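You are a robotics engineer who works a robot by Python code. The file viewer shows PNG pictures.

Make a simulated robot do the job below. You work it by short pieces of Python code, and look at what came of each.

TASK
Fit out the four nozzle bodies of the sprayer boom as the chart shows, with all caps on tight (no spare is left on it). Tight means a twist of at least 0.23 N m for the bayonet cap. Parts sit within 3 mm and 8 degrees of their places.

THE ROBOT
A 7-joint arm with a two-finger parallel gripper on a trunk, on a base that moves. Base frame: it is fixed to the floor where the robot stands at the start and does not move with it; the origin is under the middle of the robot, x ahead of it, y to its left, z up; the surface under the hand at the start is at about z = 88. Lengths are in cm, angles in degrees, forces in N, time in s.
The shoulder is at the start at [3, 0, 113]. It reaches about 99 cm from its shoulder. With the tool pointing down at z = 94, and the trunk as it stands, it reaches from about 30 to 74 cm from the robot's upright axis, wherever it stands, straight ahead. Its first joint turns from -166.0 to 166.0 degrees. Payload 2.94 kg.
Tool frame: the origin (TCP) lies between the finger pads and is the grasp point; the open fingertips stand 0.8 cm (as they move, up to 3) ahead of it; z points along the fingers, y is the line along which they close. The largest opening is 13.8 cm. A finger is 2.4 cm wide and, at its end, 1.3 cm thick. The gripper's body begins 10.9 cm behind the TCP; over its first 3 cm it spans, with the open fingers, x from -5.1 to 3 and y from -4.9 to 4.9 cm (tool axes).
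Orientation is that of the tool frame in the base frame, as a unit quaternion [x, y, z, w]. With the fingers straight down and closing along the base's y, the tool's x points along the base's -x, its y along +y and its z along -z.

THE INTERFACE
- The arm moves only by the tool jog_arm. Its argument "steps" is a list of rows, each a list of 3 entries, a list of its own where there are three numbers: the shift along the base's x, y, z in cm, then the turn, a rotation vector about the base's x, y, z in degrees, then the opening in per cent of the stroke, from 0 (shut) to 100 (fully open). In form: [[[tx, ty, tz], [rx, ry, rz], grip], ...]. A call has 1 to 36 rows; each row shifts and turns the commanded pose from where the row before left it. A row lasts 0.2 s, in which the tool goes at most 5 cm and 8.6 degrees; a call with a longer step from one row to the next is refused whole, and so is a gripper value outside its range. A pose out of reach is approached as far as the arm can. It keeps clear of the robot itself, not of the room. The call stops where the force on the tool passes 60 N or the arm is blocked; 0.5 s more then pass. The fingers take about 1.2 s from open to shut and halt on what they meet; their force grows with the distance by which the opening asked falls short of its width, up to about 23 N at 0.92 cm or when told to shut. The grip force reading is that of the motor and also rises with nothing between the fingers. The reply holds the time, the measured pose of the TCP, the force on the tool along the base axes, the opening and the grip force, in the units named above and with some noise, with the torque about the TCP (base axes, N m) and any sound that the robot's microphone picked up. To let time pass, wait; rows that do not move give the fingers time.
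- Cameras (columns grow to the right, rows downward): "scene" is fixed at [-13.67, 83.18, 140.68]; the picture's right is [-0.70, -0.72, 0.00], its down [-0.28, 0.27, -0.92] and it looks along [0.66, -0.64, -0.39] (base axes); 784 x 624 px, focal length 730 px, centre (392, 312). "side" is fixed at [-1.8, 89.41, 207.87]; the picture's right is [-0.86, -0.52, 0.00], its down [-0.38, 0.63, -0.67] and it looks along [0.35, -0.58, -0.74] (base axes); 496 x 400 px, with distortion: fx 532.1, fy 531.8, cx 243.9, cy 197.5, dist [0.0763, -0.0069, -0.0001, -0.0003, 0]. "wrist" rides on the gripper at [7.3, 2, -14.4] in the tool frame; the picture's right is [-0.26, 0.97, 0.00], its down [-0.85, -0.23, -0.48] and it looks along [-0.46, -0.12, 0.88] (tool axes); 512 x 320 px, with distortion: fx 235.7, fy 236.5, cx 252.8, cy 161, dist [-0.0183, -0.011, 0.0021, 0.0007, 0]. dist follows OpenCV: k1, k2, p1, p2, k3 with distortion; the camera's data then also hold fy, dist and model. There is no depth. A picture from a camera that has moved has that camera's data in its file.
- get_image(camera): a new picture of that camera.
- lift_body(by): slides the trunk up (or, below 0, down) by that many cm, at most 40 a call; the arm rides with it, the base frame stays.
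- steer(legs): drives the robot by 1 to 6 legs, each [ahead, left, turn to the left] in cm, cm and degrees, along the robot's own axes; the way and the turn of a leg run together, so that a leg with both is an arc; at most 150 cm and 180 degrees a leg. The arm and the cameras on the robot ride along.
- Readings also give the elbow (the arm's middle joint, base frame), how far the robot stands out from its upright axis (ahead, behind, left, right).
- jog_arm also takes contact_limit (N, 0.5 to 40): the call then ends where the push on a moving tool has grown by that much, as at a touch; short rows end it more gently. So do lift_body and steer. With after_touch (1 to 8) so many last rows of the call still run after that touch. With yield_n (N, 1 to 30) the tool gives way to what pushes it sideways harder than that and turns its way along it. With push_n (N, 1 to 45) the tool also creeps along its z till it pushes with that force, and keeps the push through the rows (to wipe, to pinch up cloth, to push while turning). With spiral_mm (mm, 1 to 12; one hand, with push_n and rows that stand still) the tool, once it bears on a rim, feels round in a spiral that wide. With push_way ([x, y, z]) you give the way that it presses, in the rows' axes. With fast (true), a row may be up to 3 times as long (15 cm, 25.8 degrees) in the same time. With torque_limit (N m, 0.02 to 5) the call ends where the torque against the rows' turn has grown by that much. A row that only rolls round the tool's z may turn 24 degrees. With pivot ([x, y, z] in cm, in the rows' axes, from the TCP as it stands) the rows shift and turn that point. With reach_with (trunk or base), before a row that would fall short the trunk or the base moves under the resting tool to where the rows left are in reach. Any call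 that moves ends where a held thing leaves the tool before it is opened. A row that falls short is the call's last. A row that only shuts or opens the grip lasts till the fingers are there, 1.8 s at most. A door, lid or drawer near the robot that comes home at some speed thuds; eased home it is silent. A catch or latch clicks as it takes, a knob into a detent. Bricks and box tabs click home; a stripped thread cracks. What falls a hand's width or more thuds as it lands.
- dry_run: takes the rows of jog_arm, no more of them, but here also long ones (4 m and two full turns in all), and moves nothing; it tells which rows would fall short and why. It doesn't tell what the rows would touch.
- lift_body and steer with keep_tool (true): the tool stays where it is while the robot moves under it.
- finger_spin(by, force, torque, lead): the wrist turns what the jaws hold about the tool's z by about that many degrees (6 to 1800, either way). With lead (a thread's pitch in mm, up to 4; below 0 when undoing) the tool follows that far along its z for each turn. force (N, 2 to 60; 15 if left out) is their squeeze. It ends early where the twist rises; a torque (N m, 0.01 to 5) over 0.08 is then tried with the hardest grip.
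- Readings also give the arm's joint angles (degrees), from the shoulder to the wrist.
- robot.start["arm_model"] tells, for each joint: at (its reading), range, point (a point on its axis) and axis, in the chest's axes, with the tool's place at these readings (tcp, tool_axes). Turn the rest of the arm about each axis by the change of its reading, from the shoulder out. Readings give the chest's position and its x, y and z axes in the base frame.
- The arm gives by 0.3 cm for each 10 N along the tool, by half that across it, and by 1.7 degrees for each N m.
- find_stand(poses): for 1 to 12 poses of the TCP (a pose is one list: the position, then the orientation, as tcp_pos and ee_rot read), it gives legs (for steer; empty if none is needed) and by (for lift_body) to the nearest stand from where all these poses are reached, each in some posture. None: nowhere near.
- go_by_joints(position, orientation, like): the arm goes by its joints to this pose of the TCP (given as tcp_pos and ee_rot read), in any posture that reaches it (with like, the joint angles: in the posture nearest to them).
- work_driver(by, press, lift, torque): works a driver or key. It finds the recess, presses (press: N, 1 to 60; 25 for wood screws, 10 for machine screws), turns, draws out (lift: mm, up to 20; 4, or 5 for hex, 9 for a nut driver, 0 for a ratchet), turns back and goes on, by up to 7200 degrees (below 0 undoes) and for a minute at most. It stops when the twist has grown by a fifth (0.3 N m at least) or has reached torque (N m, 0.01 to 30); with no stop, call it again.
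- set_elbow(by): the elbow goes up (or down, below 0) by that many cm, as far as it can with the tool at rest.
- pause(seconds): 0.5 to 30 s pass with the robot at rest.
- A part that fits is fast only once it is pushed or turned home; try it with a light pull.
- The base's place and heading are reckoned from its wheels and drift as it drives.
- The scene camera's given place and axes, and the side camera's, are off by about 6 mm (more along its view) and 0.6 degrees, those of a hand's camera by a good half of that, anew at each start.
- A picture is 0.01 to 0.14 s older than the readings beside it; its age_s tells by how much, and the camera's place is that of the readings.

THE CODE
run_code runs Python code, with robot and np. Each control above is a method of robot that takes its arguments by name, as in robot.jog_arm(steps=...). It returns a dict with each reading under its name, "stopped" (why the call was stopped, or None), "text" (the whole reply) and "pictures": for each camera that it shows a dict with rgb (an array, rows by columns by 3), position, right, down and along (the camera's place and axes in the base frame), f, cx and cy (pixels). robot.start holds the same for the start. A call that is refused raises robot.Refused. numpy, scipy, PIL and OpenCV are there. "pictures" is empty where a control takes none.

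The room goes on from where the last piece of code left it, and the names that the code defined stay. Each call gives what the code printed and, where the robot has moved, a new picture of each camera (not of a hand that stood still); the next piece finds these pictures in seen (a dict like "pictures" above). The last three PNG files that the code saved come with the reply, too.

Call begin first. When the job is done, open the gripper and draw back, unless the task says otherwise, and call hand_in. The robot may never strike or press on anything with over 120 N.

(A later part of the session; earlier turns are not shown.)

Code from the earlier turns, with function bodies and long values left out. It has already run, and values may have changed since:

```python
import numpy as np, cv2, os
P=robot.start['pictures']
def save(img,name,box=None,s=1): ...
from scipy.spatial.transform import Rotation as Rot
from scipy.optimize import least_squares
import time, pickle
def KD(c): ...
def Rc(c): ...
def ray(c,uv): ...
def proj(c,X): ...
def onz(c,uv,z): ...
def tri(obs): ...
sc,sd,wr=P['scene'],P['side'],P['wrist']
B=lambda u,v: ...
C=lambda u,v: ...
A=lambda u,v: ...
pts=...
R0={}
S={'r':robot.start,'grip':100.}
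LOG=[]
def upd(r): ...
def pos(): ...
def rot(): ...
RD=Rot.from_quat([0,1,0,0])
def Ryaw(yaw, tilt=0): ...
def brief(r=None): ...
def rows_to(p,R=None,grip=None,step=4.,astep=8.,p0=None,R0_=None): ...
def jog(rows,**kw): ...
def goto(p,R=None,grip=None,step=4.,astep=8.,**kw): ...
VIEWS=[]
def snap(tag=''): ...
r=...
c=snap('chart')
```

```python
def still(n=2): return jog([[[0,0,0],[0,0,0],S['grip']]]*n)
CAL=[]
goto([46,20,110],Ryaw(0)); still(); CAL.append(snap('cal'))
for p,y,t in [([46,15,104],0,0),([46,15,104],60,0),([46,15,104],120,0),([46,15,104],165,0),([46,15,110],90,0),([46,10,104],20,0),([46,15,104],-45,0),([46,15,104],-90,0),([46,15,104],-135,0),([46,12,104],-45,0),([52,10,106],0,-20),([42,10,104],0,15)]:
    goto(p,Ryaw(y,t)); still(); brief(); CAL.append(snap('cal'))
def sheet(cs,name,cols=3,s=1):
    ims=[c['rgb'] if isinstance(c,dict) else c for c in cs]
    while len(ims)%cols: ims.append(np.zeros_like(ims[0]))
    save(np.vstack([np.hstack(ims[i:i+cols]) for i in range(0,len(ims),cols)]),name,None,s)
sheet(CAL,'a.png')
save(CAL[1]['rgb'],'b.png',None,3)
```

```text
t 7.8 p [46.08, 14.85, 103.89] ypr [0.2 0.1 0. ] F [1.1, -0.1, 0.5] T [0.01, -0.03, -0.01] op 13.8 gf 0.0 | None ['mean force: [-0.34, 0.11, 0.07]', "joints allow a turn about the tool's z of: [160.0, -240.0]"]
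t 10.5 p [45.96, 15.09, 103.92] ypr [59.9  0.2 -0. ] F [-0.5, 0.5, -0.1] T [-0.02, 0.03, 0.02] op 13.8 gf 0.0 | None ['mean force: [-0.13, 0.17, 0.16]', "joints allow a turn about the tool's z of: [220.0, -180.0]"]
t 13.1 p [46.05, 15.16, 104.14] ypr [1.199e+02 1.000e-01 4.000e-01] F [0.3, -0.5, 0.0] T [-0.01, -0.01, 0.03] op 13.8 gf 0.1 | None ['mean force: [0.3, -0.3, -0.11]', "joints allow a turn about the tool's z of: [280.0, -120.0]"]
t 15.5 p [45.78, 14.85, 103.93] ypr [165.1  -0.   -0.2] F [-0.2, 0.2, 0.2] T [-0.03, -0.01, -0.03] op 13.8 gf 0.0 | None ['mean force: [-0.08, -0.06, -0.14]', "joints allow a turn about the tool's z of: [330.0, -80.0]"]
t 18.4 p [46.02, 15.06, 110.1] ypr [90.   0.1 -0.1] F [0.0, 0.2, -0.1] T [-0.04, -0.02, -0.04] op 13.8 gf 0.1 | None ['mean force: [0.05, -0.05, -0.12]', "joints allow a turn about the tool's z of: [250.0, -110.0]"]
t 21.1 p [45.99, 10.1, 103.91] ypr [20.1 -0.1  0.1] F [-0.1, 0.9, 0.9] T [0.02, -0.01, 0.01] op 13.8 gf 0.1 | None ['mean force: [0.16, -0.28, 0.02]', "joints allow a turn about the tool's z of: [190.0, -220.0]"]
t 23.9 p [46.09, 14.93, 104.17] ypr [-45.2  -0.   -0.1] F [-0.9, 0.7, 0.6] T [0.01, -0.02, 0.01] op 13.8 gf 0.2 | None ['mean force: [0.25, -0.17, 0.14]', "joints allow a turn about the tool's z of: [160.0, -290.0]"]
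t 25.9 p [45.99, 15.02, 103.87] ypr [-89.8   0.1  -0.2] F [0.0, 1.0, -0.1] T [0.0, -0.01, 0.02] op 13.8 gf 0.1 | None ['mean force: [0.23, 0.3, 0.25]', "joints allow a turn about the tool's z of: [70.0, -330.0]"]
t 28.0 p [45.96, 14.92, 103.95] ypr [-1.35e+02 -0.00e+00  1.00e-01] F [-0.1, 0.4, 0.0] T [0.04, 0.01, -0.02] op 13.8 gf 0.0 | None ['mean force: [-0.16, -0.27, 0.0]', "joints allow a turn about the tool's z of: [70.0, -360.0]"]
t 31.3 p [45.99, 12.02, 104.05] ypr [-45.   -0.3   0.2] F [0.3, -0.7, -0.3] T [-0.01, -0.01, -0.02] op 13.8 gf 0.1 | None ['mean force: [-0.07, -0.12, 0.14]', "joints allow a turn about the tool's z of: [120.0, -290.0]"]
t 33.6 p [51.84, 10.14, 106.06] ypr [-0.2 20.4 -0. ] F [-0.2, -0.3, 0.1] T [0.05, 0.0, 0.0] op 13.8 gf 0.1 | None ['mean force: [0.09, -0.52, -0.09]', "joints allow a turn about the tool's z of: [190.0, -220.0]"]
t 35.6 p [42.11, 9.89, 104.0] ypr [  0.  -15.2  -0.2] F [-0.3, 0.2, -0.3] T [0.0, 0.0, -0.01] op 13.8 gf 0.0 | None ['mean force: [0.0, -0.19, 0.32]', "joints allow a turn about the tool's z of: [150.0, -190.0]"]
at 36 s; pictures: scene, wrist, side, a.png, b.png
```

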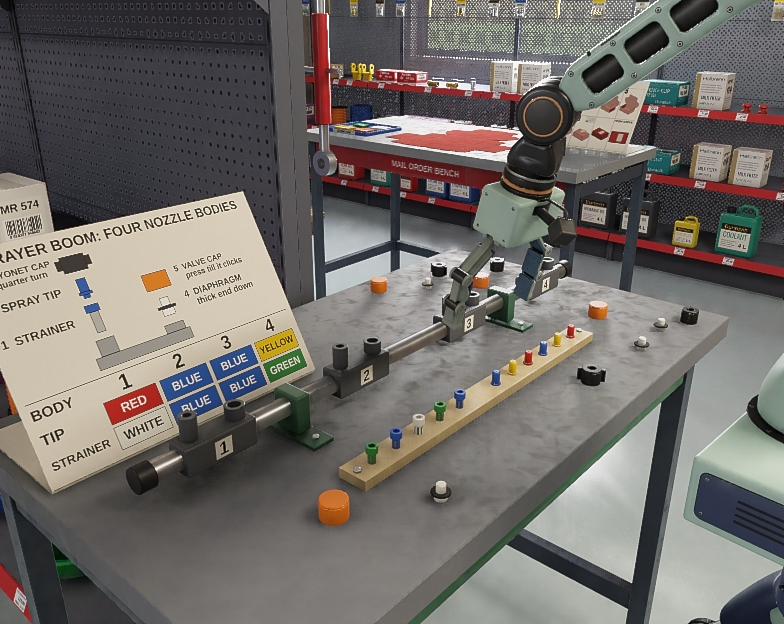

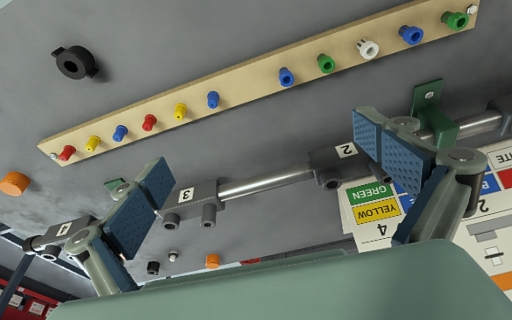

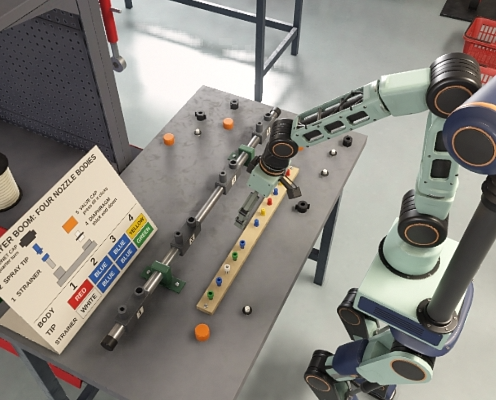

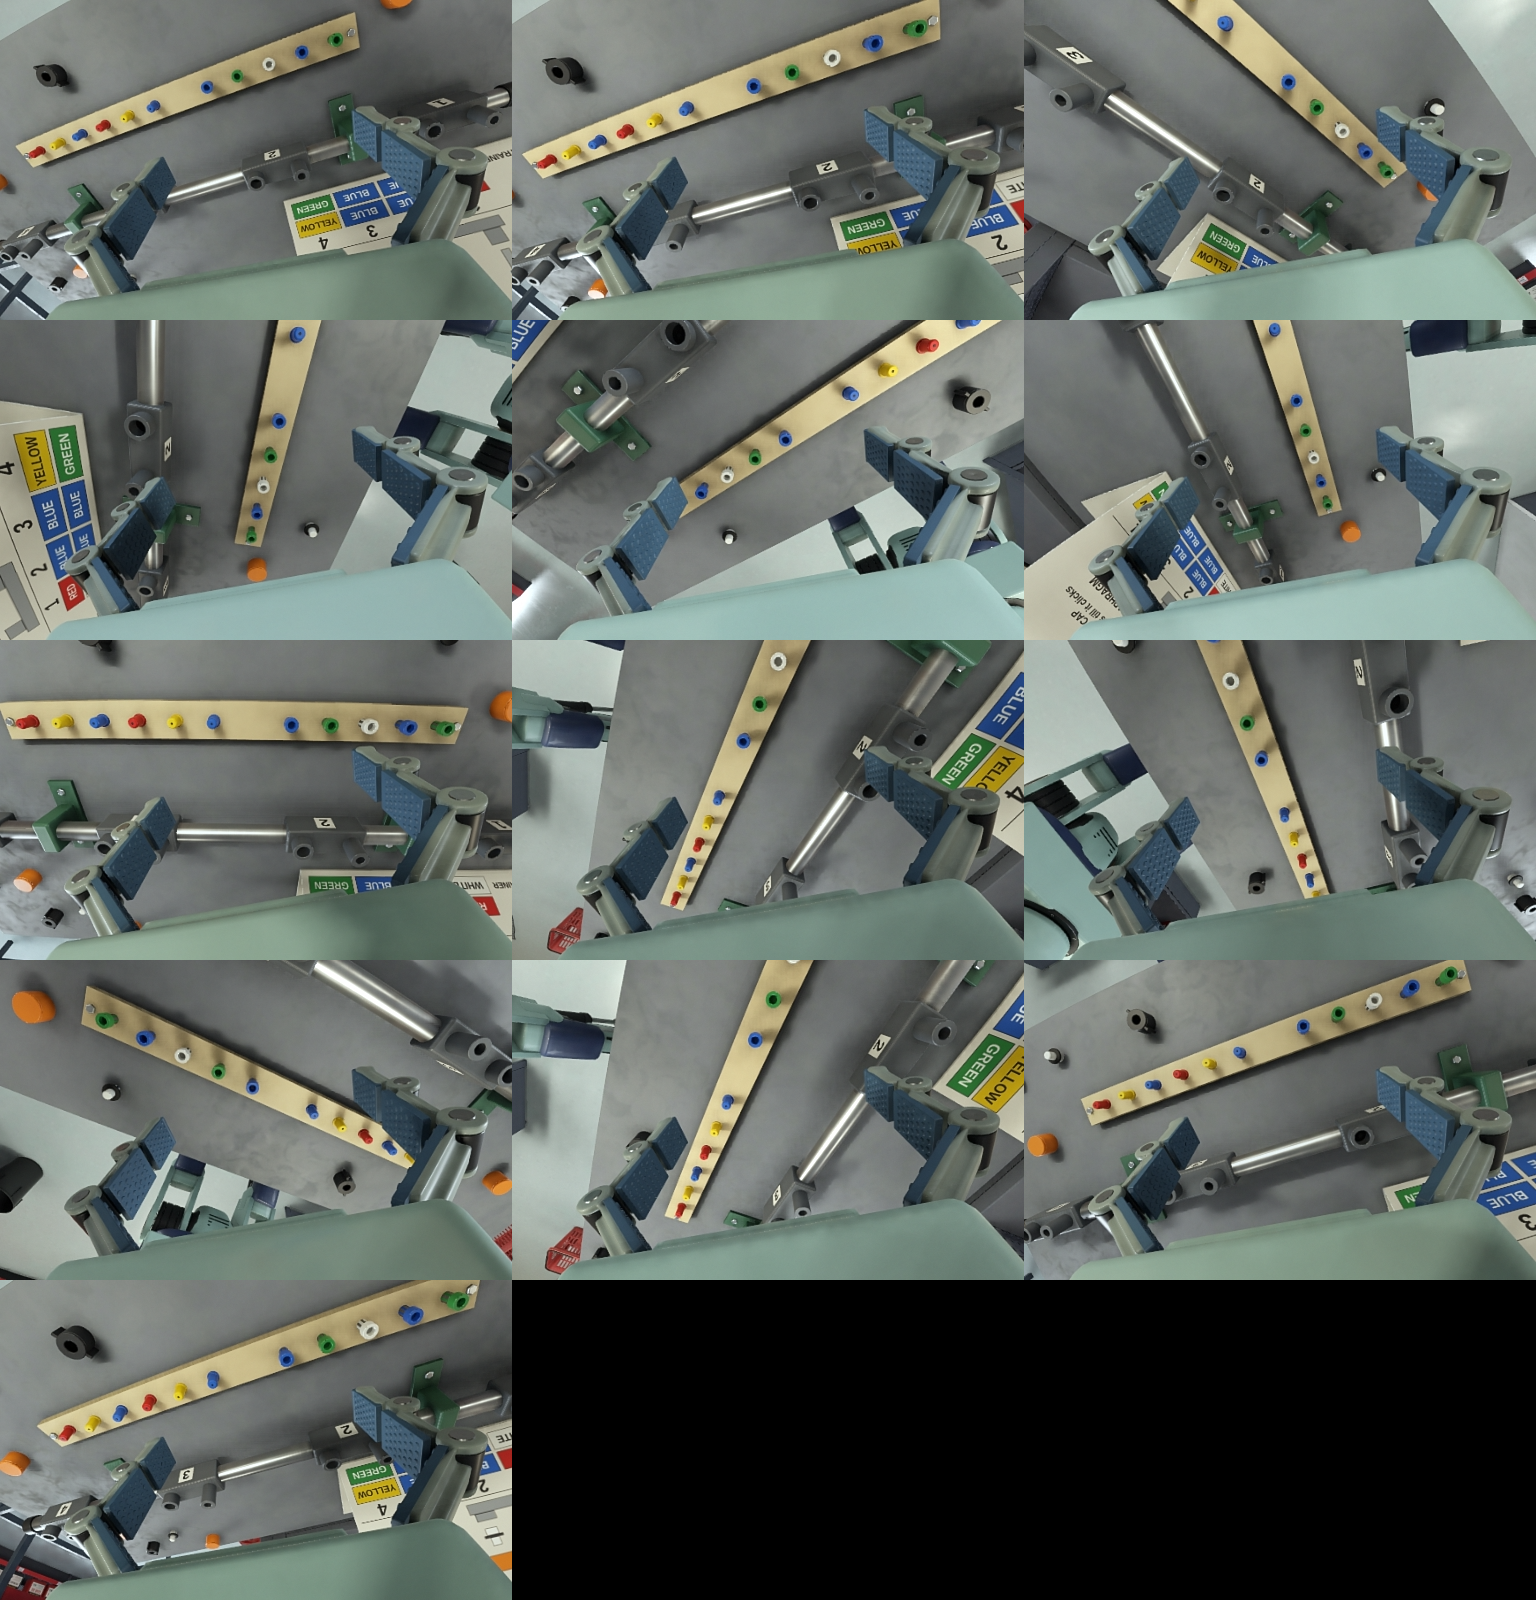

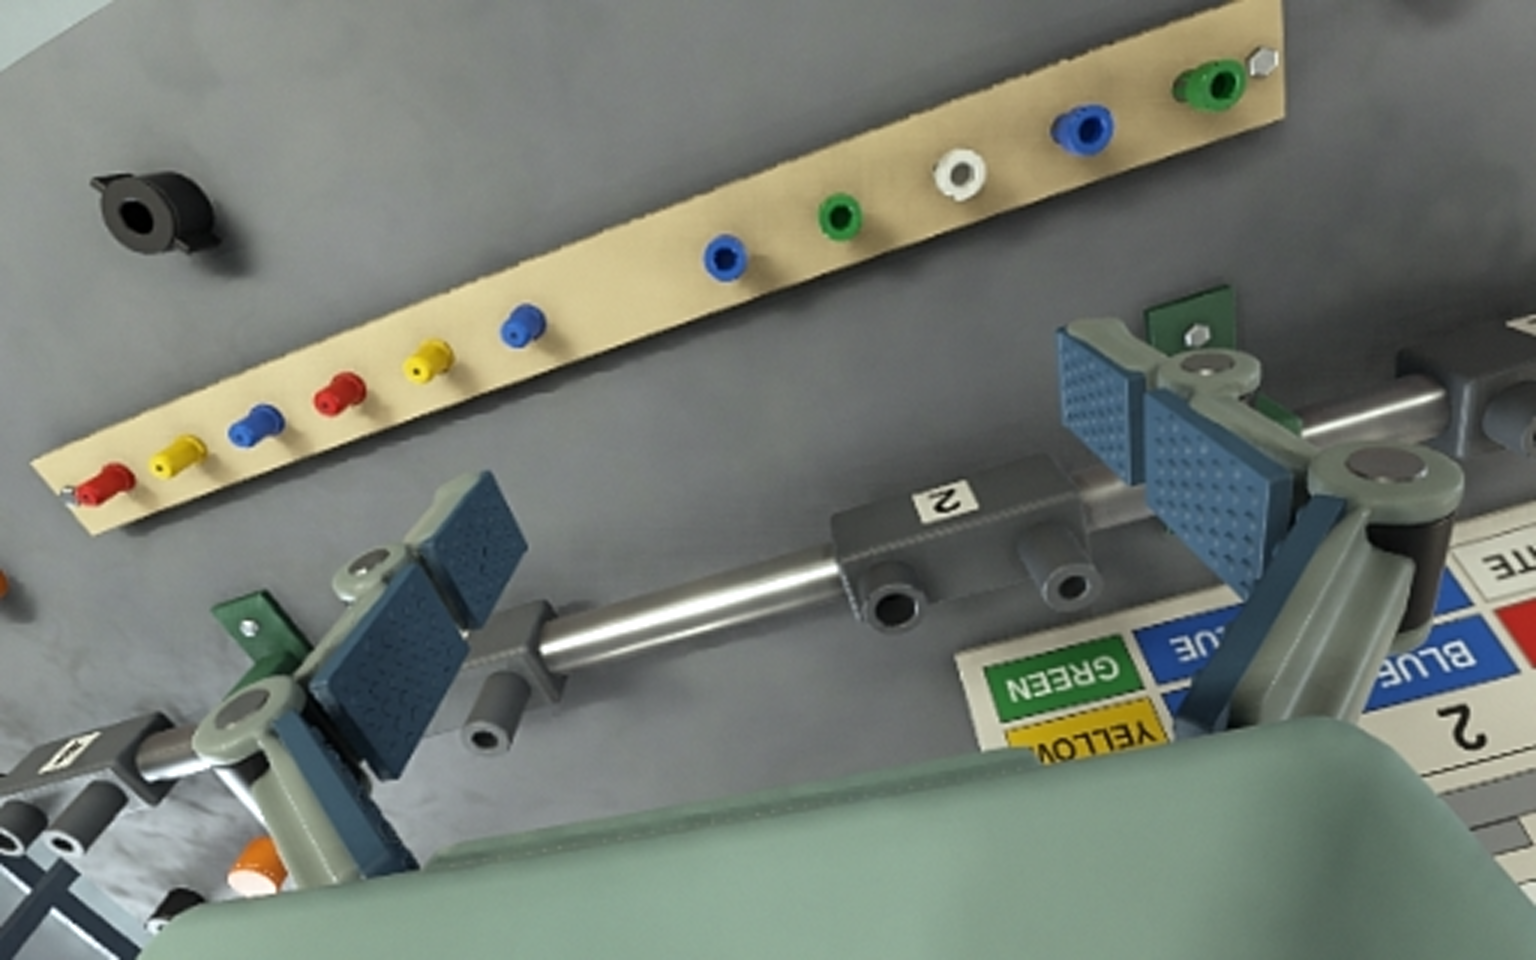

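```python
HE=np.zeros(6) # correction in camera frame: rotvec(deg), trans(cm)
def cor(c,he=None):
    he=HE if he is None else he
    R=Rc(c); R2=R@Rot.from_rotvec(he[:3],degrees=True).as_matrix()
    d=dict(c); d['position']=np.array(c['position'])+R@he[3:6]
    d['right'],d['down'],d['along']=R2.T
    return d
man={0:dict(sB2=(206,88),sG2=(237,76),sW=(268,64),sB1=(302,52),sG1=(337,39),v2=(256,184),n2=(301,176),b1=(45,76)),
1:{k:(u/3+512,v/3) for k,(u,v) in dict(sB2=(725,258),sG2=(840,216),sW=(961,174),sB1=(1091,129),sG1=(1222,84),v2=(895,606),n2=(1072,586),n3=(485,739),b1=(136,216)).items()},
2:dict(sB2=(1288,82),sG2=(1317,108),sW=(1343,131),sB1=(1366,153),sG1=(1387,172),v2=(1222,189),n2=(1264,224),n3=(1060,99)),
3:dict(sB2=(279,421),sG2=(270,457),sW=(263,487),sB1=(257,513),v2=(137,427)),
4:dict(sB2=(785,440),sG2=(755,459),sW=(727,477),sB1=(701,494),n2=(615,382),v2=(675,332),b1=(974,401)),
8:dict(sB2=(1262,761),sG2=(1247,724),sW=(1230,681),n2=(1398,703)),
9:dict(sB2=(252,1087),sG2=(218,1072),sW=(182,1056),sB1=(143,1039),sG1=(103,1021),v2=(479,1049),b1=(343,1184)),
11:dict(sB2=(1303,1026),sG2=(1338,1013),sW=(1375,1000),v2=(1362,1137),n3=(1208,1186),b1=(1137,1019)),
12:dict(sB2=(286,1359),sG2=(327,1345),sW=(370,1330),sB1=(414,1316),n3=(208,1503),b1=(71,1346))}
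obs=[(i,k,(u-512*(i%3)-.4,v-320*(i//3)-.4)) for i,d in man.items() for k,(u,v) in d.items()]
names=sorted({k for _,k,_ in obs})
def res(x):
    cs={i:cor(CAL[i],x[:6]) for i in man}
    return np.concatenate([proj(cs[i],x[6+3*names.index(k):9+3*names.index(k)])-uv for i,k,uv in obs]+[x[:3]/.5*.5,x[3:6]/.4*.5])
x0=np.concatenate([np.zeros(6)]+[R0[k] for k in names])
s=least_squares(res,x0,loss='soft_l1'); print(s.x[:6].round(3),np.std(s.fun))
HE=s.x[:6].copy()
W={}
for j,k in enumerate(names): W[k]=s.x[6+3*j:9+3*j]; print(k,W[k].round(2),(W[k]-R0[k]).round(1))
```

```text
[-0.516  0.435  0.247 -0.59  -0.034 -0.069] 19.30078820156585
b1 [35.94 -7.62 90.18] [-2.   3.   1.8]
n2 [57.23 23.45 96.95] [-2.   0.9  1. ]
n3 [58.79 -1.17 97.05] [-2.5  1.7  1.2]
sB1 [42.46 27.26 91.53] [-1.8  1.3  1.5]
sB2 [43.45 13.89 91.49] [-1.9  1.7  1.4]
sG1 [42.04 31.68 91.61] [-1.8  1.   1.4]
sG2 [43.1  18.35 91.52] [-1.8  1.5  1.4]
sW [42.76 22.81 91.46] [-1.8  1.4  1.3]
v2 [57.67 16.97 95.77] [-2.4  1.5  1.5]
at 36 s; pictures: none, as the robot has not moved
```

```python
f=s.fun[:-6].reshape(-1,2)
for (i,k,uv),e in zip(obs,f):
    if np.linalg.norm(e)>1.2: print(i,k,e.round(1))
print(np.median(np.abs(f)))
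for i,c in enumerate(CAL): print(i,c['position'],c['along'],c['age_s'])
```

```text
1 sB2 [0.8 1.3]
1 sG2 [0.9 1.3]
1 sB1 [-0.2  1.3]
1 v2 [-0.4  1.5]
1 n2 [-2. -0.]
1 b1 [1.9 0.6]
2 v2 [-0.3  6.2]
2 n2 [-0.8  4.7]
3 sB2 [ 1.7 -0.2]
3 sG2 [ 2.3 -0.7]
3 sW [ 2.  -0.2]
3 sB1 [1.4 0.9]
4 n2 [1.1 0.5]
4 v2 [1.2 0.6]
4 b1 [0.3 1.7]
8 n2 [  0.3 -82.8]
9 sB1 [-0.9 -1. ]
9 sG1 [-2.6 -0.2]
9 v2 [-170.1 -109.3]
9 b1 [1.3 0. ]
11 n3 [ 1.2 -0.6]
12 n3 [-1.4  0.5]
0.5745784725011198
0 [ 38.78  21.91 124.48] [ 0.4602 -0.1188 -0.8799] 0.052
1 [ 38.75  16.86 118.47] [ 0.4555 -0.125  -0.8814] 0.053
2 [ 40.6    9.99 118.55] [ 0.3364  0.3324 -0.8811] 0.023
3 [ 48.09   7.95 118.57] [-0.1258  0.4576 -0.8803] 0.025
4 [ 52.49  11.04 118.3 ] [-0.4121  0.2403 -0.8788] 0.028
5 [ 44.05   7.82 124.6 ] [ 0.1248  0.4575 -0.8804] 0.031
6 [ 38.63   9.36 118.45] [ 0.4741  0.0428 -0.8795] 0.034
7 [ 42.49  21.52 118.45] [ 0.2347 -0.4144 -0.8793] 0.037
8 [ 48.05  22.19 118.36] [-0.1268 -0.4596 -0.8791] 0.039
9 [ 52.42  18.66 118.43] [-0.4125 -0.2411 -0.8785] 0.041
10 [ 42.12  18.57 118.43] [ 0.2408 -0.4128 -0.8784] 0.044
11 [ 50.27  12.04 121.98] [ 0.1216 -0.1252 -0.9846] 0.047
12 [ 31.45  12.03 115.89] [ 0.6736 -0.1262 -0.7282] 0.049
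at 36 s; pictures: none, as the robot has not moved
```

```python
from scipy.ndimage import map_coordinates, gaussian_filter, gaussian_filter1d
obs=[o for o in obs if (o[0],o[1]) not in [(8,'n2'),(9,'v2'),(2,'v2'),(2,'n2')]]
s=least_squares(res,x0,loss='soft_l1'); HE=s.x[:6].copy(); print(HE.round(3),np.std(s.fun))
for j,k in enumerate(names): W[k]=s.x[6+3*j:9+3*j]; print(k,W[k].round(2))
def circ(X,r,n=48,ax=None):
    a=np.arange(n)*2*np.pi/n
    c=np.stack([r*np.cos(a),r*np.sin(a),0*a],1)
    if ax is not None:
        ax=np.array(ax,float); ax/=np.linalg.norm(ax)
        e1=np.cross([0,1,0],ax); e1/=np.linalg.norm(e1); e2=np.cross(ax,e1)
        c=np.outer(c[:,0],e1)+np.outer(c[:,1],e2)
    return np.array(X)+c
def crop(c,X,h=20,s=8,circles=(),pts=(),raw=False,gain=1.):
    cc=c if raw else cor(c)
    uv=proj(cc,X) if len(X)==3 else np.array(X,float)
    u0,v0=int(round(uv[0]))-h,int(round(uv[1]))-h
    M=np.array([[s,0,-u0*s],[0,s,-v0*s]],float)
    src=c['rgb']
    if gain!=1: src=(255*(src/255.)**(1/gain)).astype(np.uint8)
    im=cv2.warpAffine(np.ascontiguousarray(src),M,(2*h*s,2*h*s),flags=cv2.INTER_CUBIC)
    for ci in circles:
        q=(proj(cc,circ(ci[0],ci[1],36,ci[2] if len(ci)>2 else None))-[u0,v0])*s
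        for p in q:
            if np.all(np.abs(p)<1e4): cv2.circle(im,(int(round(p[0])),int(round(p[1]))),1,(255,0,255),-1)
    for p in pts:
        p=proj(cc,p) if len(p)==3 else np.array(p)
        p=(p-[u0,v0])*s
        if np.all(np.abs(p)<1e4): cv2.circle(im,(int(round(p[0])),int(round(p[1]))),2,(0,255,255),-1)
    return im
rad={'s':.43,'n':.55,'v':.72,'b':.65}
ims=[]
for k in ['sB2','sG2','sW','n2','v2','b1']:
    for i in [1,3,4,7,8,9,11]:
        ims.append(crop(CAL[i],W[k],h=18,s=6,circles=[(W[k],rad[k[0]])],gain=1.4))
sheet(ims,'a.png',7)
```

```text
[-0.261  0.351  0.163 -0.523  0.108 -0.028] 0.7531683995265387
b1 [35.97 -7.63 90.18]
n2 [57.27 23.59 96.95]
n3 [58.84 -1.13 97.03]
sB1 [42.45 27.24 91.57]
sB2 [43.45 13.89 91.55]
sG1 [42.04 31.65 91.67]
sG2 [43.11 18.34 91.57]
sW [42.76 22.79 91.51]
v2 [57.72 17.08 95.64]
at 36 s; pictures: a.png
```

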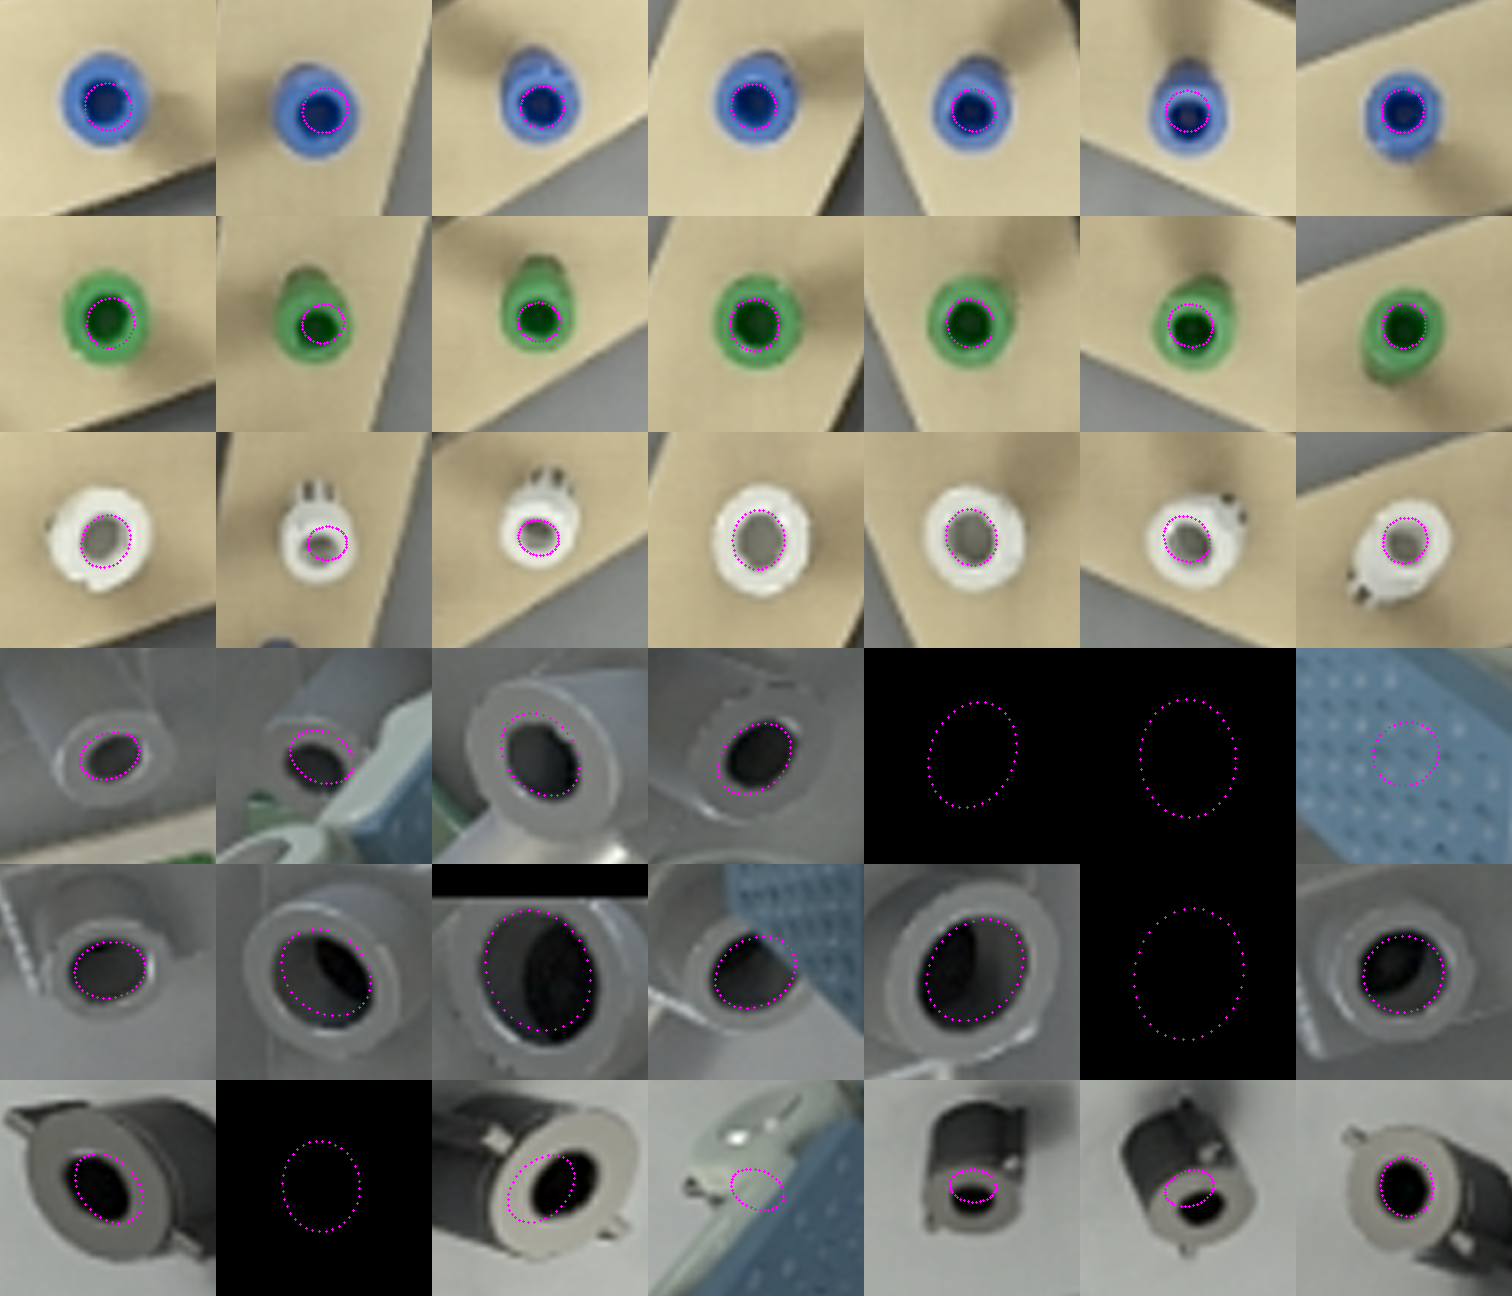

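```python
goto([46,15,104],Ryaw(0)); brief()
for i in range(8):
    t0=time.time()
    r=upd(robot.pause(seconds=0.5)); c=robot.get_image(camera='wrist')['pictures']['wrist']
    print(r['tcp_pos'],r['ee_rot'],r['joint angles'],c['position'],c['along'],c['right'],r['chest position'],round(time.time()-t0,2))
```

```text
t 36.5 p [46.01, 15.02, 103.9] ypr [-0.1  0.2 -0.3] F [0.5, -0.3, -0.1] T [0.0, -0.03, 0.01] op 13.8 gf 0.0 | None ["joints allow a turn about the tool's z of: [160.0, -240.0]"]
[46.0, 15.04, 103.87] [0.001, 1.0, -0.002, 0.0] [-14.1, 17.3, 6.2, 104.1, -2.4, 58.8, 21.3] [ 38.75  17.07 118.42] [ 0.459  -0.1296 -0.8789] [ 0.2647  0.9643 -0.0039] [0.09, 0.04, 112.93] 1.07
[46.0, 15.04, 103.88] [0.001, 1.0, -0.002, 0.0] [-14.1, 17.2, 6.2, 104.1, -2.4, 58.8, 21.3] [ 38.74  17.07 118.42] [ 0.4596 -0.1295 -0.8786] [ 0.2648  0.9643 -0.0036] [0.09, 0.04, 112.93] 1.07
[46.0, 15.04, 103.88] [0.001, 1.0, -0.002, 0.0] [-14.2, 17.2, 6.2, 104.1, -2.4, 58.8, 21.3] [ 38.74  17.07 118.42] [ 0.4597 -0.1296 -0.8786] [ 0.2647  0.9643 -0.0037] [0.09, 0.04, 112.93] 0.98
[46.0, 15.04, 103.88] [0.001, 1.0, -0.002, 0.0] [-14.2, 17.2, 6.2, 104.1, -2.4, 58.8, 21.3] [ 38.74  17.07 118.42] [ 0.4596 -0.1295 -0.8786] [ 0.2647  0.9643 -0.0037] [0.09, 0.04, 112.93] 0.87
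[46.0, 15.04, 103.88] [0.001, 1.0, -0.002, 0.0] [-14.2, 17.2, 6.2, 104.1, -2.4, 58.8, 21.3] [ 38.74  17.07 118.42] [ 0.4596 -0.1295 -0.8786] [ 0.2647  0.9643 -0.0037] [0.09, 0.04, 112.93] 0.82
[46.0, 15.04, 103.88] [0.001, 1.0, -0.002, 0.0] [-14.2, 17.2, 6.2, 104.1, -2.4, 58.8, 21.3] [ 38.74  17.07 118.42] [ 0.4596 -0.1295 -0.8786] [ 0.2647  0.9643 -0.0037] [0.09, 0.04, 112.93] 0.96
[46.0, 15.04, 103.88] [0.001, 1.0, -0.002, 0.0] [-14.2, 17.2, 6.2, 104.1, -2.4, 58.8, 21.3] [ 38.74  17.07 118.42] [ 0.4596 -0.1295 -0.8786] [ 0.2648  0.9643 -0.0037] [0.09, 0.04, 112.93] 0.9
[46.0, 15.04, 103.88] [0.001, 1.0, -0.002, 0.0] [-14.2, 17.2, 6.2, 104.1, -2.4, 58.8, 21.3] [ 38.74  17.07 118.42] [ 0.4596 -0.1295 -0.8786] [ 0.2647  0.9643 -0.0037] [0.09, 0.04, 112.93] 0.93
at 41 s; pictures: scene, wrist, side
```

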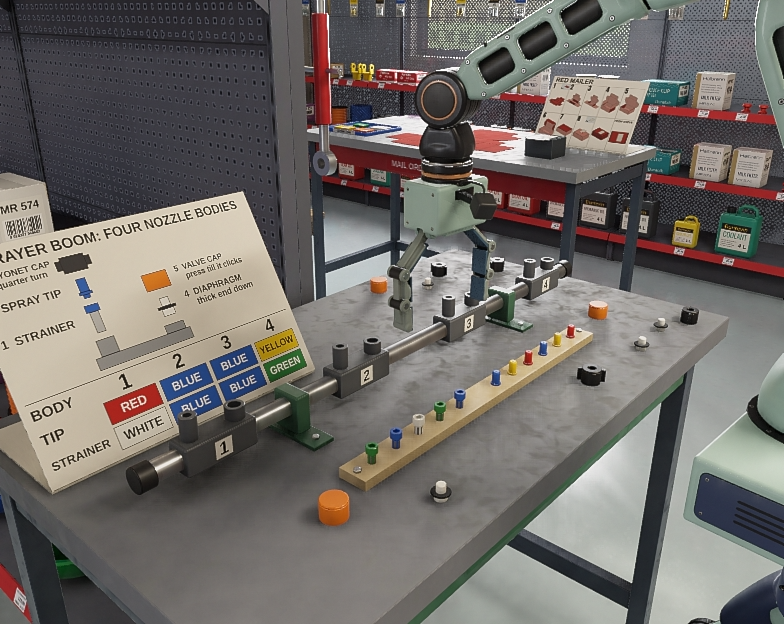

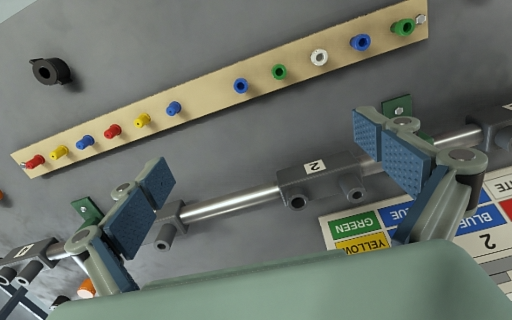

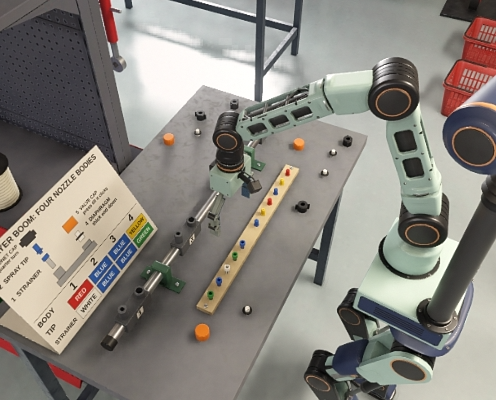

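```python
def gray(c,ch=None):
    a=c['rgb'].astype(float)
    return a@np.array([.299,.587,.114]) if ch is None else a@np.array(ch,float)
def edges(c,X,r,pol=1,w=2.5,n=40,ax=None,G=None,raw=False):
    # pol=+1: brighter outside.  returns edge pts, normals, strength
    cc=c if raw else cor(c)
    G=gray(c) if G is None else G
    q=proj(cc,circ(X,r,n,ax)); t=np.roll(q,-1,0)-np.roll(q,1,0); nn=np.stack([t[:,1],-t[:,0]],1); nn/=np.linalg.norm(nn,axis=1)[:,None]
    if np.mean(np.sum(nn*(q-q.mean(0)),1))<0: nn=-nn
    ss=np.arange(-w-1,w+1.01,.1)
    pp=q[:,None,:]+ss[None,:,None]*nn[:,None,:]
    if G.ndim==2:
        v=map_coordinates(G,[pp[...,1],pp[...,0]],order=3,mode='nearest')
        g=gaussian_filter1d(v,4,axis=1,order=1)*10
        g=g*pol if pol else np.abs(g)
    else:
        g=np.sqrt(sum((gaussian_filter1d(map_coordinates(G[...,j],[pp[...,1],pp[...,0]],order=3,mode='nearest'),4,axis=1,order=1)*10)**2 for j in range(G.shape[2])))
    g=g[:,10:-10]; ss=ss[10:-10]
    j=g.argmax(1); st=g[np.arange(n),j]
    ok=(j>0)&(j<len(ss)-1)&(q[:,0]>2)&(q[:,0]<G.shape[1]-3)&(q[:,1]>2)&(q[:,1]<G.shape[0]-3)
    return q+ss[j][:,None]*nn,nn,st*ok
def fit2d(c,X,r,pol=1,w=2.5,ax=None,G=None,it=3,minst=3,raw=False):
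    # fit circle centre (in the horizontal plane) and radius in one view
    cc=c if raw else cor(c); X=np.array(X,float).copy()
    for k in range(it):
        e,nn,st=edges(cc,X,r,pol,w if k==0 else max(1.2,w*.6),40,ax,G,raw=True)
        m=st>minst
        if m.sum()<16: return None
        wt=np.sqrt(np.minimum(st[m],np.median(st[m]))/np.median(st[m]))
        fn=lambda x:np.sum((proj(cc,circ(X+[x[0],x[1],0],x[2],40,ax))-e)*nn,1)[m]*wt
        s=least_squares(fn,[0,0,r],loss='cauchy',f_scale=.3)
        X[:2]+=s.x[:2]; r=s.x[2]
    return dict(X=X,r=r,uv=proj(cc,X),rms=float(np.sqrt(np.mean(s.fun**2))),n=int(m.sum()),st=float(np.median(st[m])))
FM=np.zeros((320,512),np.uint8)
for poly in [[(62,238),(108,183),(142,163),(163,154),(178,182),(160,215),(134,262),(142,290),(95,300)],[(350,106),(378,104),(420,114),(422,135),(445,143),(490,152),(487,200),(455,243),(388,248),(408,195),(380,165),(351,140)],[(40,320),(60,298),(140,282),(345,245),(445,236),(500,280),(512,320)]]:
    cv2.fillPoly(FM,[np.array(poly)],1)
FM=cv2.dilate(FM,np.ones((9,9),np.uint8))
def vis(c,X,m=6):
    uv=proj(cor(c),X)
    return m<uv[0]<511-m and m<uv[1]<319-m and not FM[int(uv[1]),int(uv[0])] and (np.array(X)-c['position'])@c['along']>5
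CAL.append(snap('cal'))
rad={'s':.41,'n':.5,'v':.72,'b':.6}
names=['sB1','sB2','sG1','sG2','n2','v2','n3','b1']
for rep in range(2):
    obs=[]
    for i,c in enumerate(CAL):
        for k in names:
            if vis(c,W[k],8):
                f=fit2d(c,W[k],rad[k[0]],1,2.5,G=gray(c,[0.1,.45,.45]))
                if f and f['rms']<.35 and f['n']>=32 and abs(f['r']-rad[k[0]])<.08: obs.append((i,k,f['uv'],f))
    def res(x):
        cs=[cor(c,x[:6]) for c in CAL]
        return np.concatenate([proj(cs[i],x[6+3*names.index(k):9+3*names.index(k)])-uv for i,k,uv,_ in obs]+[x[:3]/.4*.3,x[3:6]/.4*.3])
    s=least_squares(res,np.concatenate([HE]+[W[k] for k in names]),loss='soft_l1',f_scale=.5); HE=s.x[:6].copy()
    for j,k in enumerate(names): W[k]=s.x[6+3*j:9+3*j]
    print(HE.round(3),np.std(s.fun),len(obs))
f=s.fun[:-6].reshape(-1,2)
for i in range(len(CAL)):
    print(i,' '.join('%s(%.1f,%.1f)'%(o[1],*e) for o,e in zip(obs,f) if o[0]==i))
for k in names: print(k,W[k].round(2),np.round(np.median([o[3]['r'] for o in obs if o[1]==k]),3))
```

```text
[ 0.141  0.007 -0.516 -0.285  0.313 -0.109] 0.5717203178195345 72
[ 0.109 -0.057 -0.486 -0.252  0.301 -0.146] 0.5784401903035356 78
0 sB1(0.2,-0.2) sB2(0.2,-0.3) sG1(0.1,-0.2) sG2(0.2,-0.6) n2(0.1,-0.4) v2(-0.0,-0.2) b1(0.4,-0.6)
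1 sB1(0.2,0.9) sB2(0.5,0.6) sG1(0.1,1.0) sG2(0.5,0.8) n2(0.1,0.4) n3(0.5,0.3) b1(1.0,0.3)
2 sB1(-0.7,-0.4) sB2(-0.8,-0.4) sG1(-0.5,-0.3) sG2(-0.7,-0.4) n2(-1.0,-0.7) v2(-0.9,-0.1) n3(-0.5,-0.4)
3 sB1(1.6,-0.2) sB2(1.7,-0.3) sG1(1.4,-0.1) sG2(1.5,-0.4) v2(1.5,-0.7)
4 sB1(0.2,1.3) sB2(0.4,1.0) sG2(0.3,1.2) n2(-0.3,0.2) b1(0.9,1.2)
5 sB1(-0.1,0.3) sB2(-0.1,0.3) sG1(-0.0,0.2) sG2(-0.2,0.3) n2(-0.3,-0.1) v2(-0.1,0.3)
6 sB1(0.8,-0.0) sB2(1.0,0.1) sG1(1.0,0.1) sG2(0.8,0.0) n2(0.5,-0.2) v2(0.9,0.2)
7 sB2(-0.6,0.4) sG2(-0.7,0.5) n2(-0.4,0.2)
8 sB2(-0.2,-0.1) sG2(-0.1,0.0) b1(0.1,0.1)
9 sB1(-0.8,-0.5) sB2(-0.5,-0.6) sG1(-1.0,-0.3) sG2(-0.7,-0.7) n3(-0.5,-0.1) b1(-0.2,-0.2)
10 sB2(1.0,0.1) sG2(1.2,0.1) n2(1.2,-0.1)
11 sB1(-0.1,-0.1) sB2(-0.1,0.1) sG1(-0.0,-0.3) sG2(0.1,-0.0) v2(0.4,0.1) n3(-0.0,-0.2) b1(-0.4,-0.1)
12 sB1(-1.0,-0.1) sB2(-1.2,-0.2) sG1(-0.6,-0.0) sG2(-1.0,-0.2) n3(-0.3,0.6) b1(-1.7,-0.0)
13 sB1(-0.4,0.1) sB2(0.1,0.2) sG1(-0.5,-0.0) sG2(-0.0,0.2) n2(-0.3,-0.3) n3(0.6,-0.0) b1(0.7,0.5)
sB1 [42.33 27.24 91.7 ] 0.415
sB2 [43.39 13.87 91.64] 0.417
sG1 [41.96 31.66 91.78] 0.423
sG2 [43.03 18.33 91.66] 0.414
n2 [57.14 23.75 97.15] 0.523
v2 [57.59 17.18 95.92] 0.769
n3 [58.92 -0.93 97.41] 0.527
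b1 [36.02 -8.01 90.39] 0.64
at 41 s; pictures: none, as the robot has not moved
```

```python
def grip(g,extra=0):
    r=jog([[[0,0,0],[0,0,0],float(g)]]*(1+extra)); return r
def allcams():
    return {k:robot.get_image(camera=k)['pictures'][k] for k in ['scene','side']}
goto([38,15,100],Ryaw(0)); 
FO=[];ims=[];im2=[]
for g in [50,35,25,15,8,0]:
    grip(g,1); brief(); c=snap('fing'); FO.append(c); ims.append(c['rgb'][60:280,130:400])
    s_=robot.get_image(camera='scene')['pictures']['scene']; c['scene']=s_
    im2.append(crop(s_,pos()+[0,0,2],h=70,s=3,raw=True,pts=[pos(),pos()-[0,0,1],pos()-[0,0,2],pos()-[0,0,3]]))
sheet(ims,'a.png',3,2); sheet(im2,'b.png',3,1)
```

```text
t 42.7 p [38.07, 14.92, 100.18] ypr [ 0.3 -0.   0.5] F [0.2, -0.3, 0.1] T [0.0, -0.01, 0.04] op 6.89 gf 0.0 | None ['mean force: [0.02, 0.06, -0.11]', "joints allow a turn about the tool's z of: [150.0, -200.0]"]
t 43.7 p [38.07, 14.93, 100.18] ypr [ 0.3 -0.   0.5] F [-0.1, 0.3, -0.7] T [0.01, -0.02, 0.0] op 4.86 gf 0.2 | None ['mean force: [-0.07, 0.05, 0.28]', "joints allow a turn about the tool's z of: [150.0, -200.0]"]
t 44.5 p [38.07, 14.93, 100.18] ypr [ 0.3 -0.   0.5] F [-1.0, -0.2, -0.4] T [0.0, -0.02, 0.0] op 3.43 gf 0.0 | None ['mean force: [-0.08, 0.06, -0.34]', "joints allow a turn about the tool's z of: [150.0, -200.0]"]
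t 45.3 p [38.07, 14.93, 100.18] ypr [ 0.3 -0.   0.5] F [0.1, -0.3, -0.6] T [-0.02, -0.01, 0.01] op 2.03 gf 0.1 | None ['mean force: [-0.08, 0.1, -0.02]', "joints allow a turn about the tool's z of: [150.0, -200.0]"]
t 46.1 p [38.07, 14.93, 100.18] ypr [ 0.3 -0.   0.5] F [0.2, 0.3, -0.7] T [0.0, 0.0, 0.02] op 1.13 gf 0.1 | None ['mean force: [-0.13, 0.05, 0.03]', "joints allow a turn about the tool's z of: [150.0, -200.0]"]
t 46.9 p [38.07, 14.93, 100.18] ypr [ 0.3 -0.   0.5] F [-0.3, -0.3, 0.4] T [0.02, -0.01, 0.03] op 0.02 gf 16.2 | None ['mean force: [0.25, 0.33, 0.27]', "joints allow a turn about the tool's z of: [150.0, -200.0]"]
at 47 s; pictures: scene, wrist, side, a.png, b.png
```

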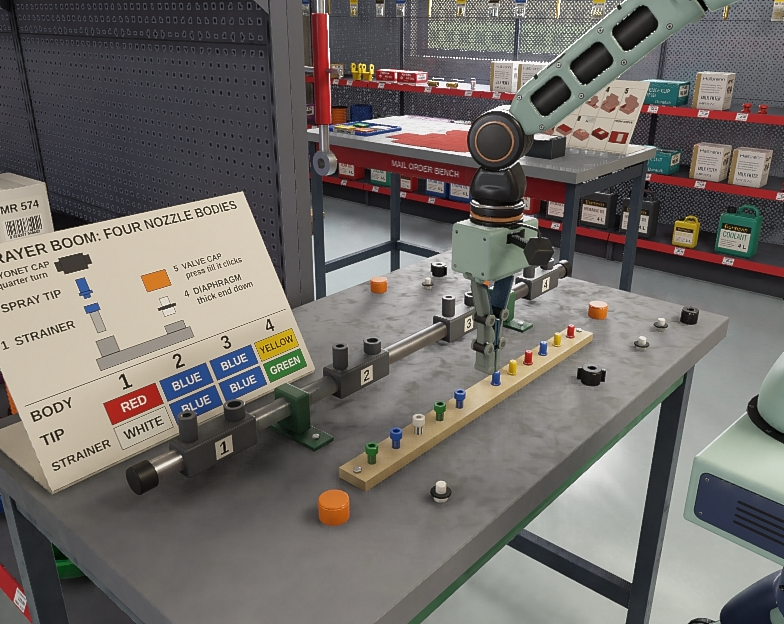

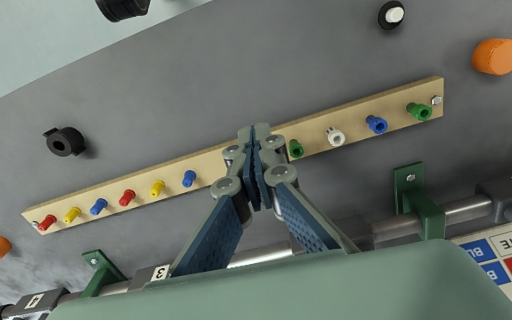

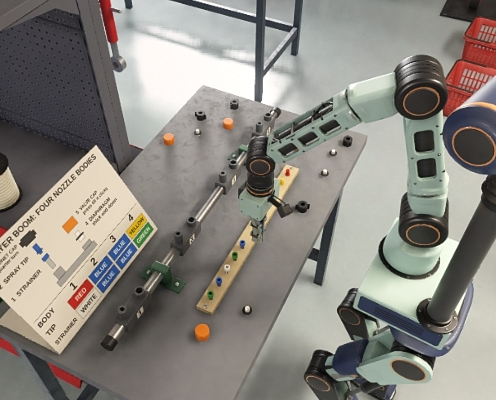

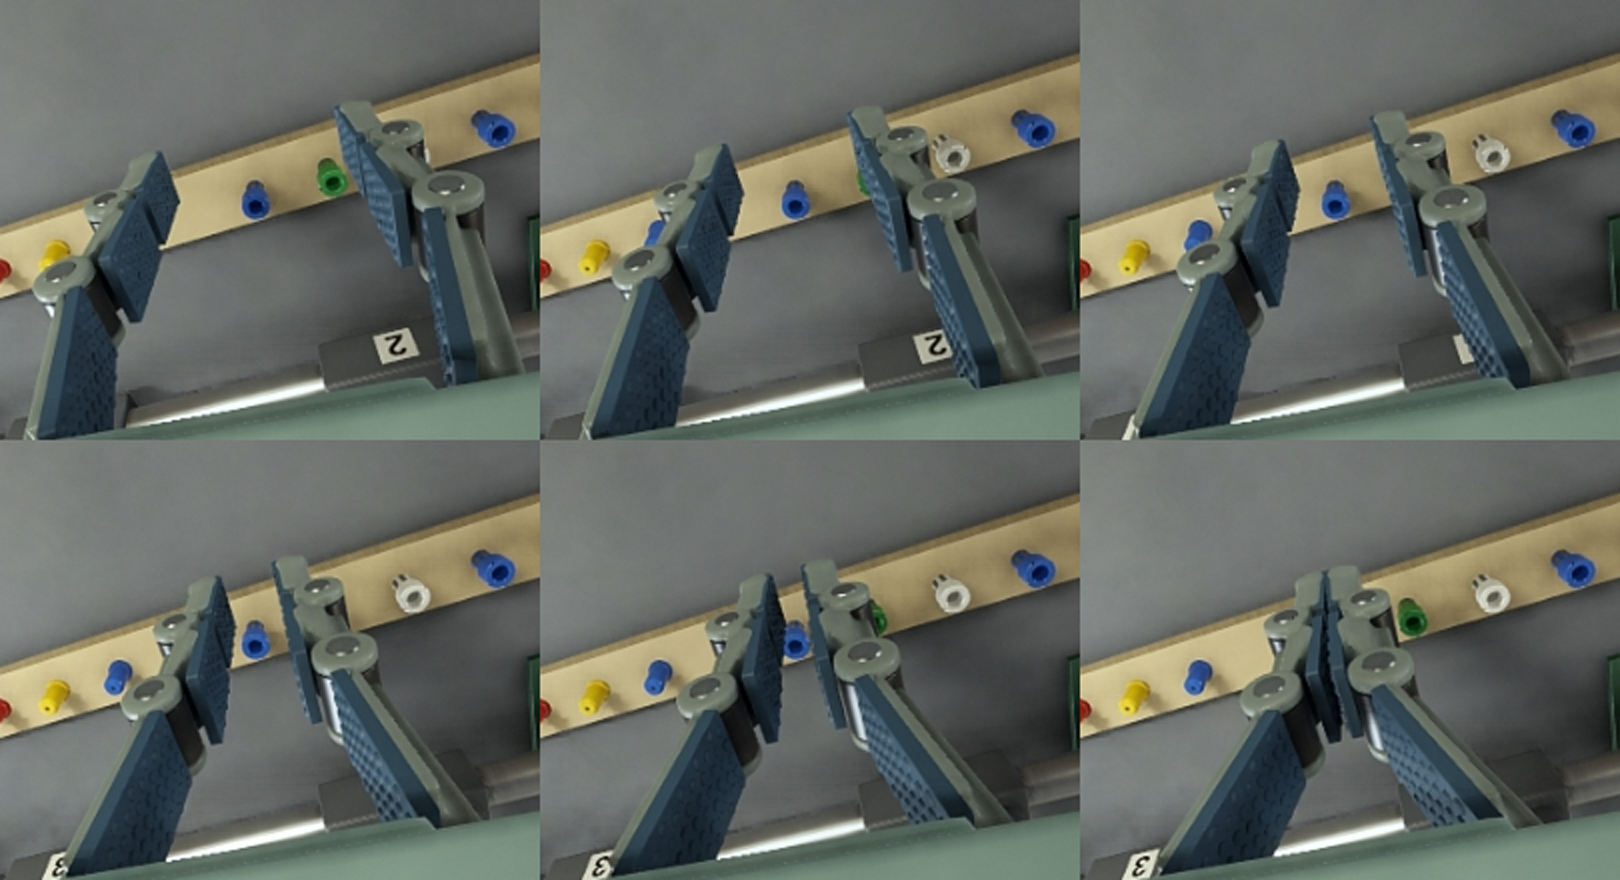

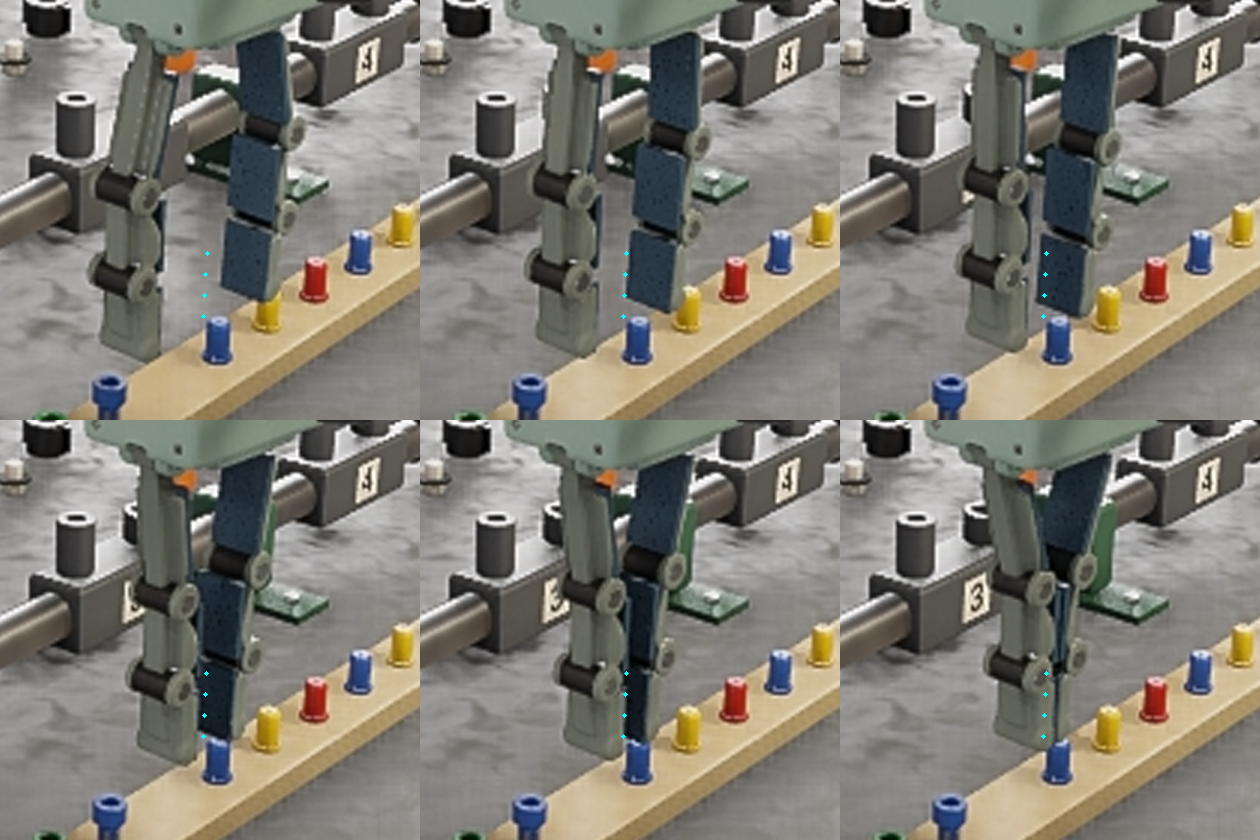

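```python
grip(12)
goto([37.5,15,92.5],Ryaw(0)); still(); brief()
c=snap('low'); 
r=jog([[[0,0,-.15],[0,0,0],12.]]*20,contact_limit=2.); brief()
still(3); brief()
c2=snap('touch'); s_=robot.get_image(camera='scene')['pictures']['scene']
goto(pos()+[0,0,3]); brief()
save(c2['rgb'],'a.png',None,3)
save(crop(s_,[37.5,15,89],h=60,s=6,raw=True),'b.png')
```

```text
t 49.0 p [37.46, 15.11, 92.36] ypr [-0.1 -0.1 -0.1] F [-0.4, -0.1, 0.2] T [0.0, -0.04, 0.02] op 1.68 gf 0.0 | None ['mean force: [0.02, -0.48, -0.22]', "joints allow a turn about the tool's z of: [210.0, -250.0]"]
t 51.9 p [37.45, 14.95, 90.93] ypr [-0.1 -0.1 -0.1] F [0.0, 0.2, -0.4] T [0.05, -0.01, 0.0] op 1.68 gf 0.0 | stopped in row 12: the force on the tool changed by as much as was asked; the commanded pose now lies on the row's line, as far along as the tool got ["joints allow a turn about the tool's z of: [210.0, -250.0]", "stopped in row 12: the force on the tool changed by as much as was asked; the commanded pose now lies on the row's line, as far along as the tool got"]
t 52.6 p [37.44, 14.95, 90.93] ypr [-0.1 -0.1 -0.1] F [-0.6, 0.0, 0.2] T [0.0, -0.01, 0.01] op 1.68 gf 0.0 | None ['mean force: [-0.11, 0.12, 0.36]', "joints allow a turn about the tool's z of: [210.0, -250.0]"]
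t 53.3 p [37.52, 15.03, 93.93] ypr [-0.1 -0.1 -0.1] F [-0.4, 0.0, 0.9] T [0.01, 0.03, -0.01] op 1.68 gf 0.0 | None ["joints allow a turn about the tool's z of: [210.0, -250.0]"]
at 53 s; pictures: scene, wrist, side, a.png, b.png
```

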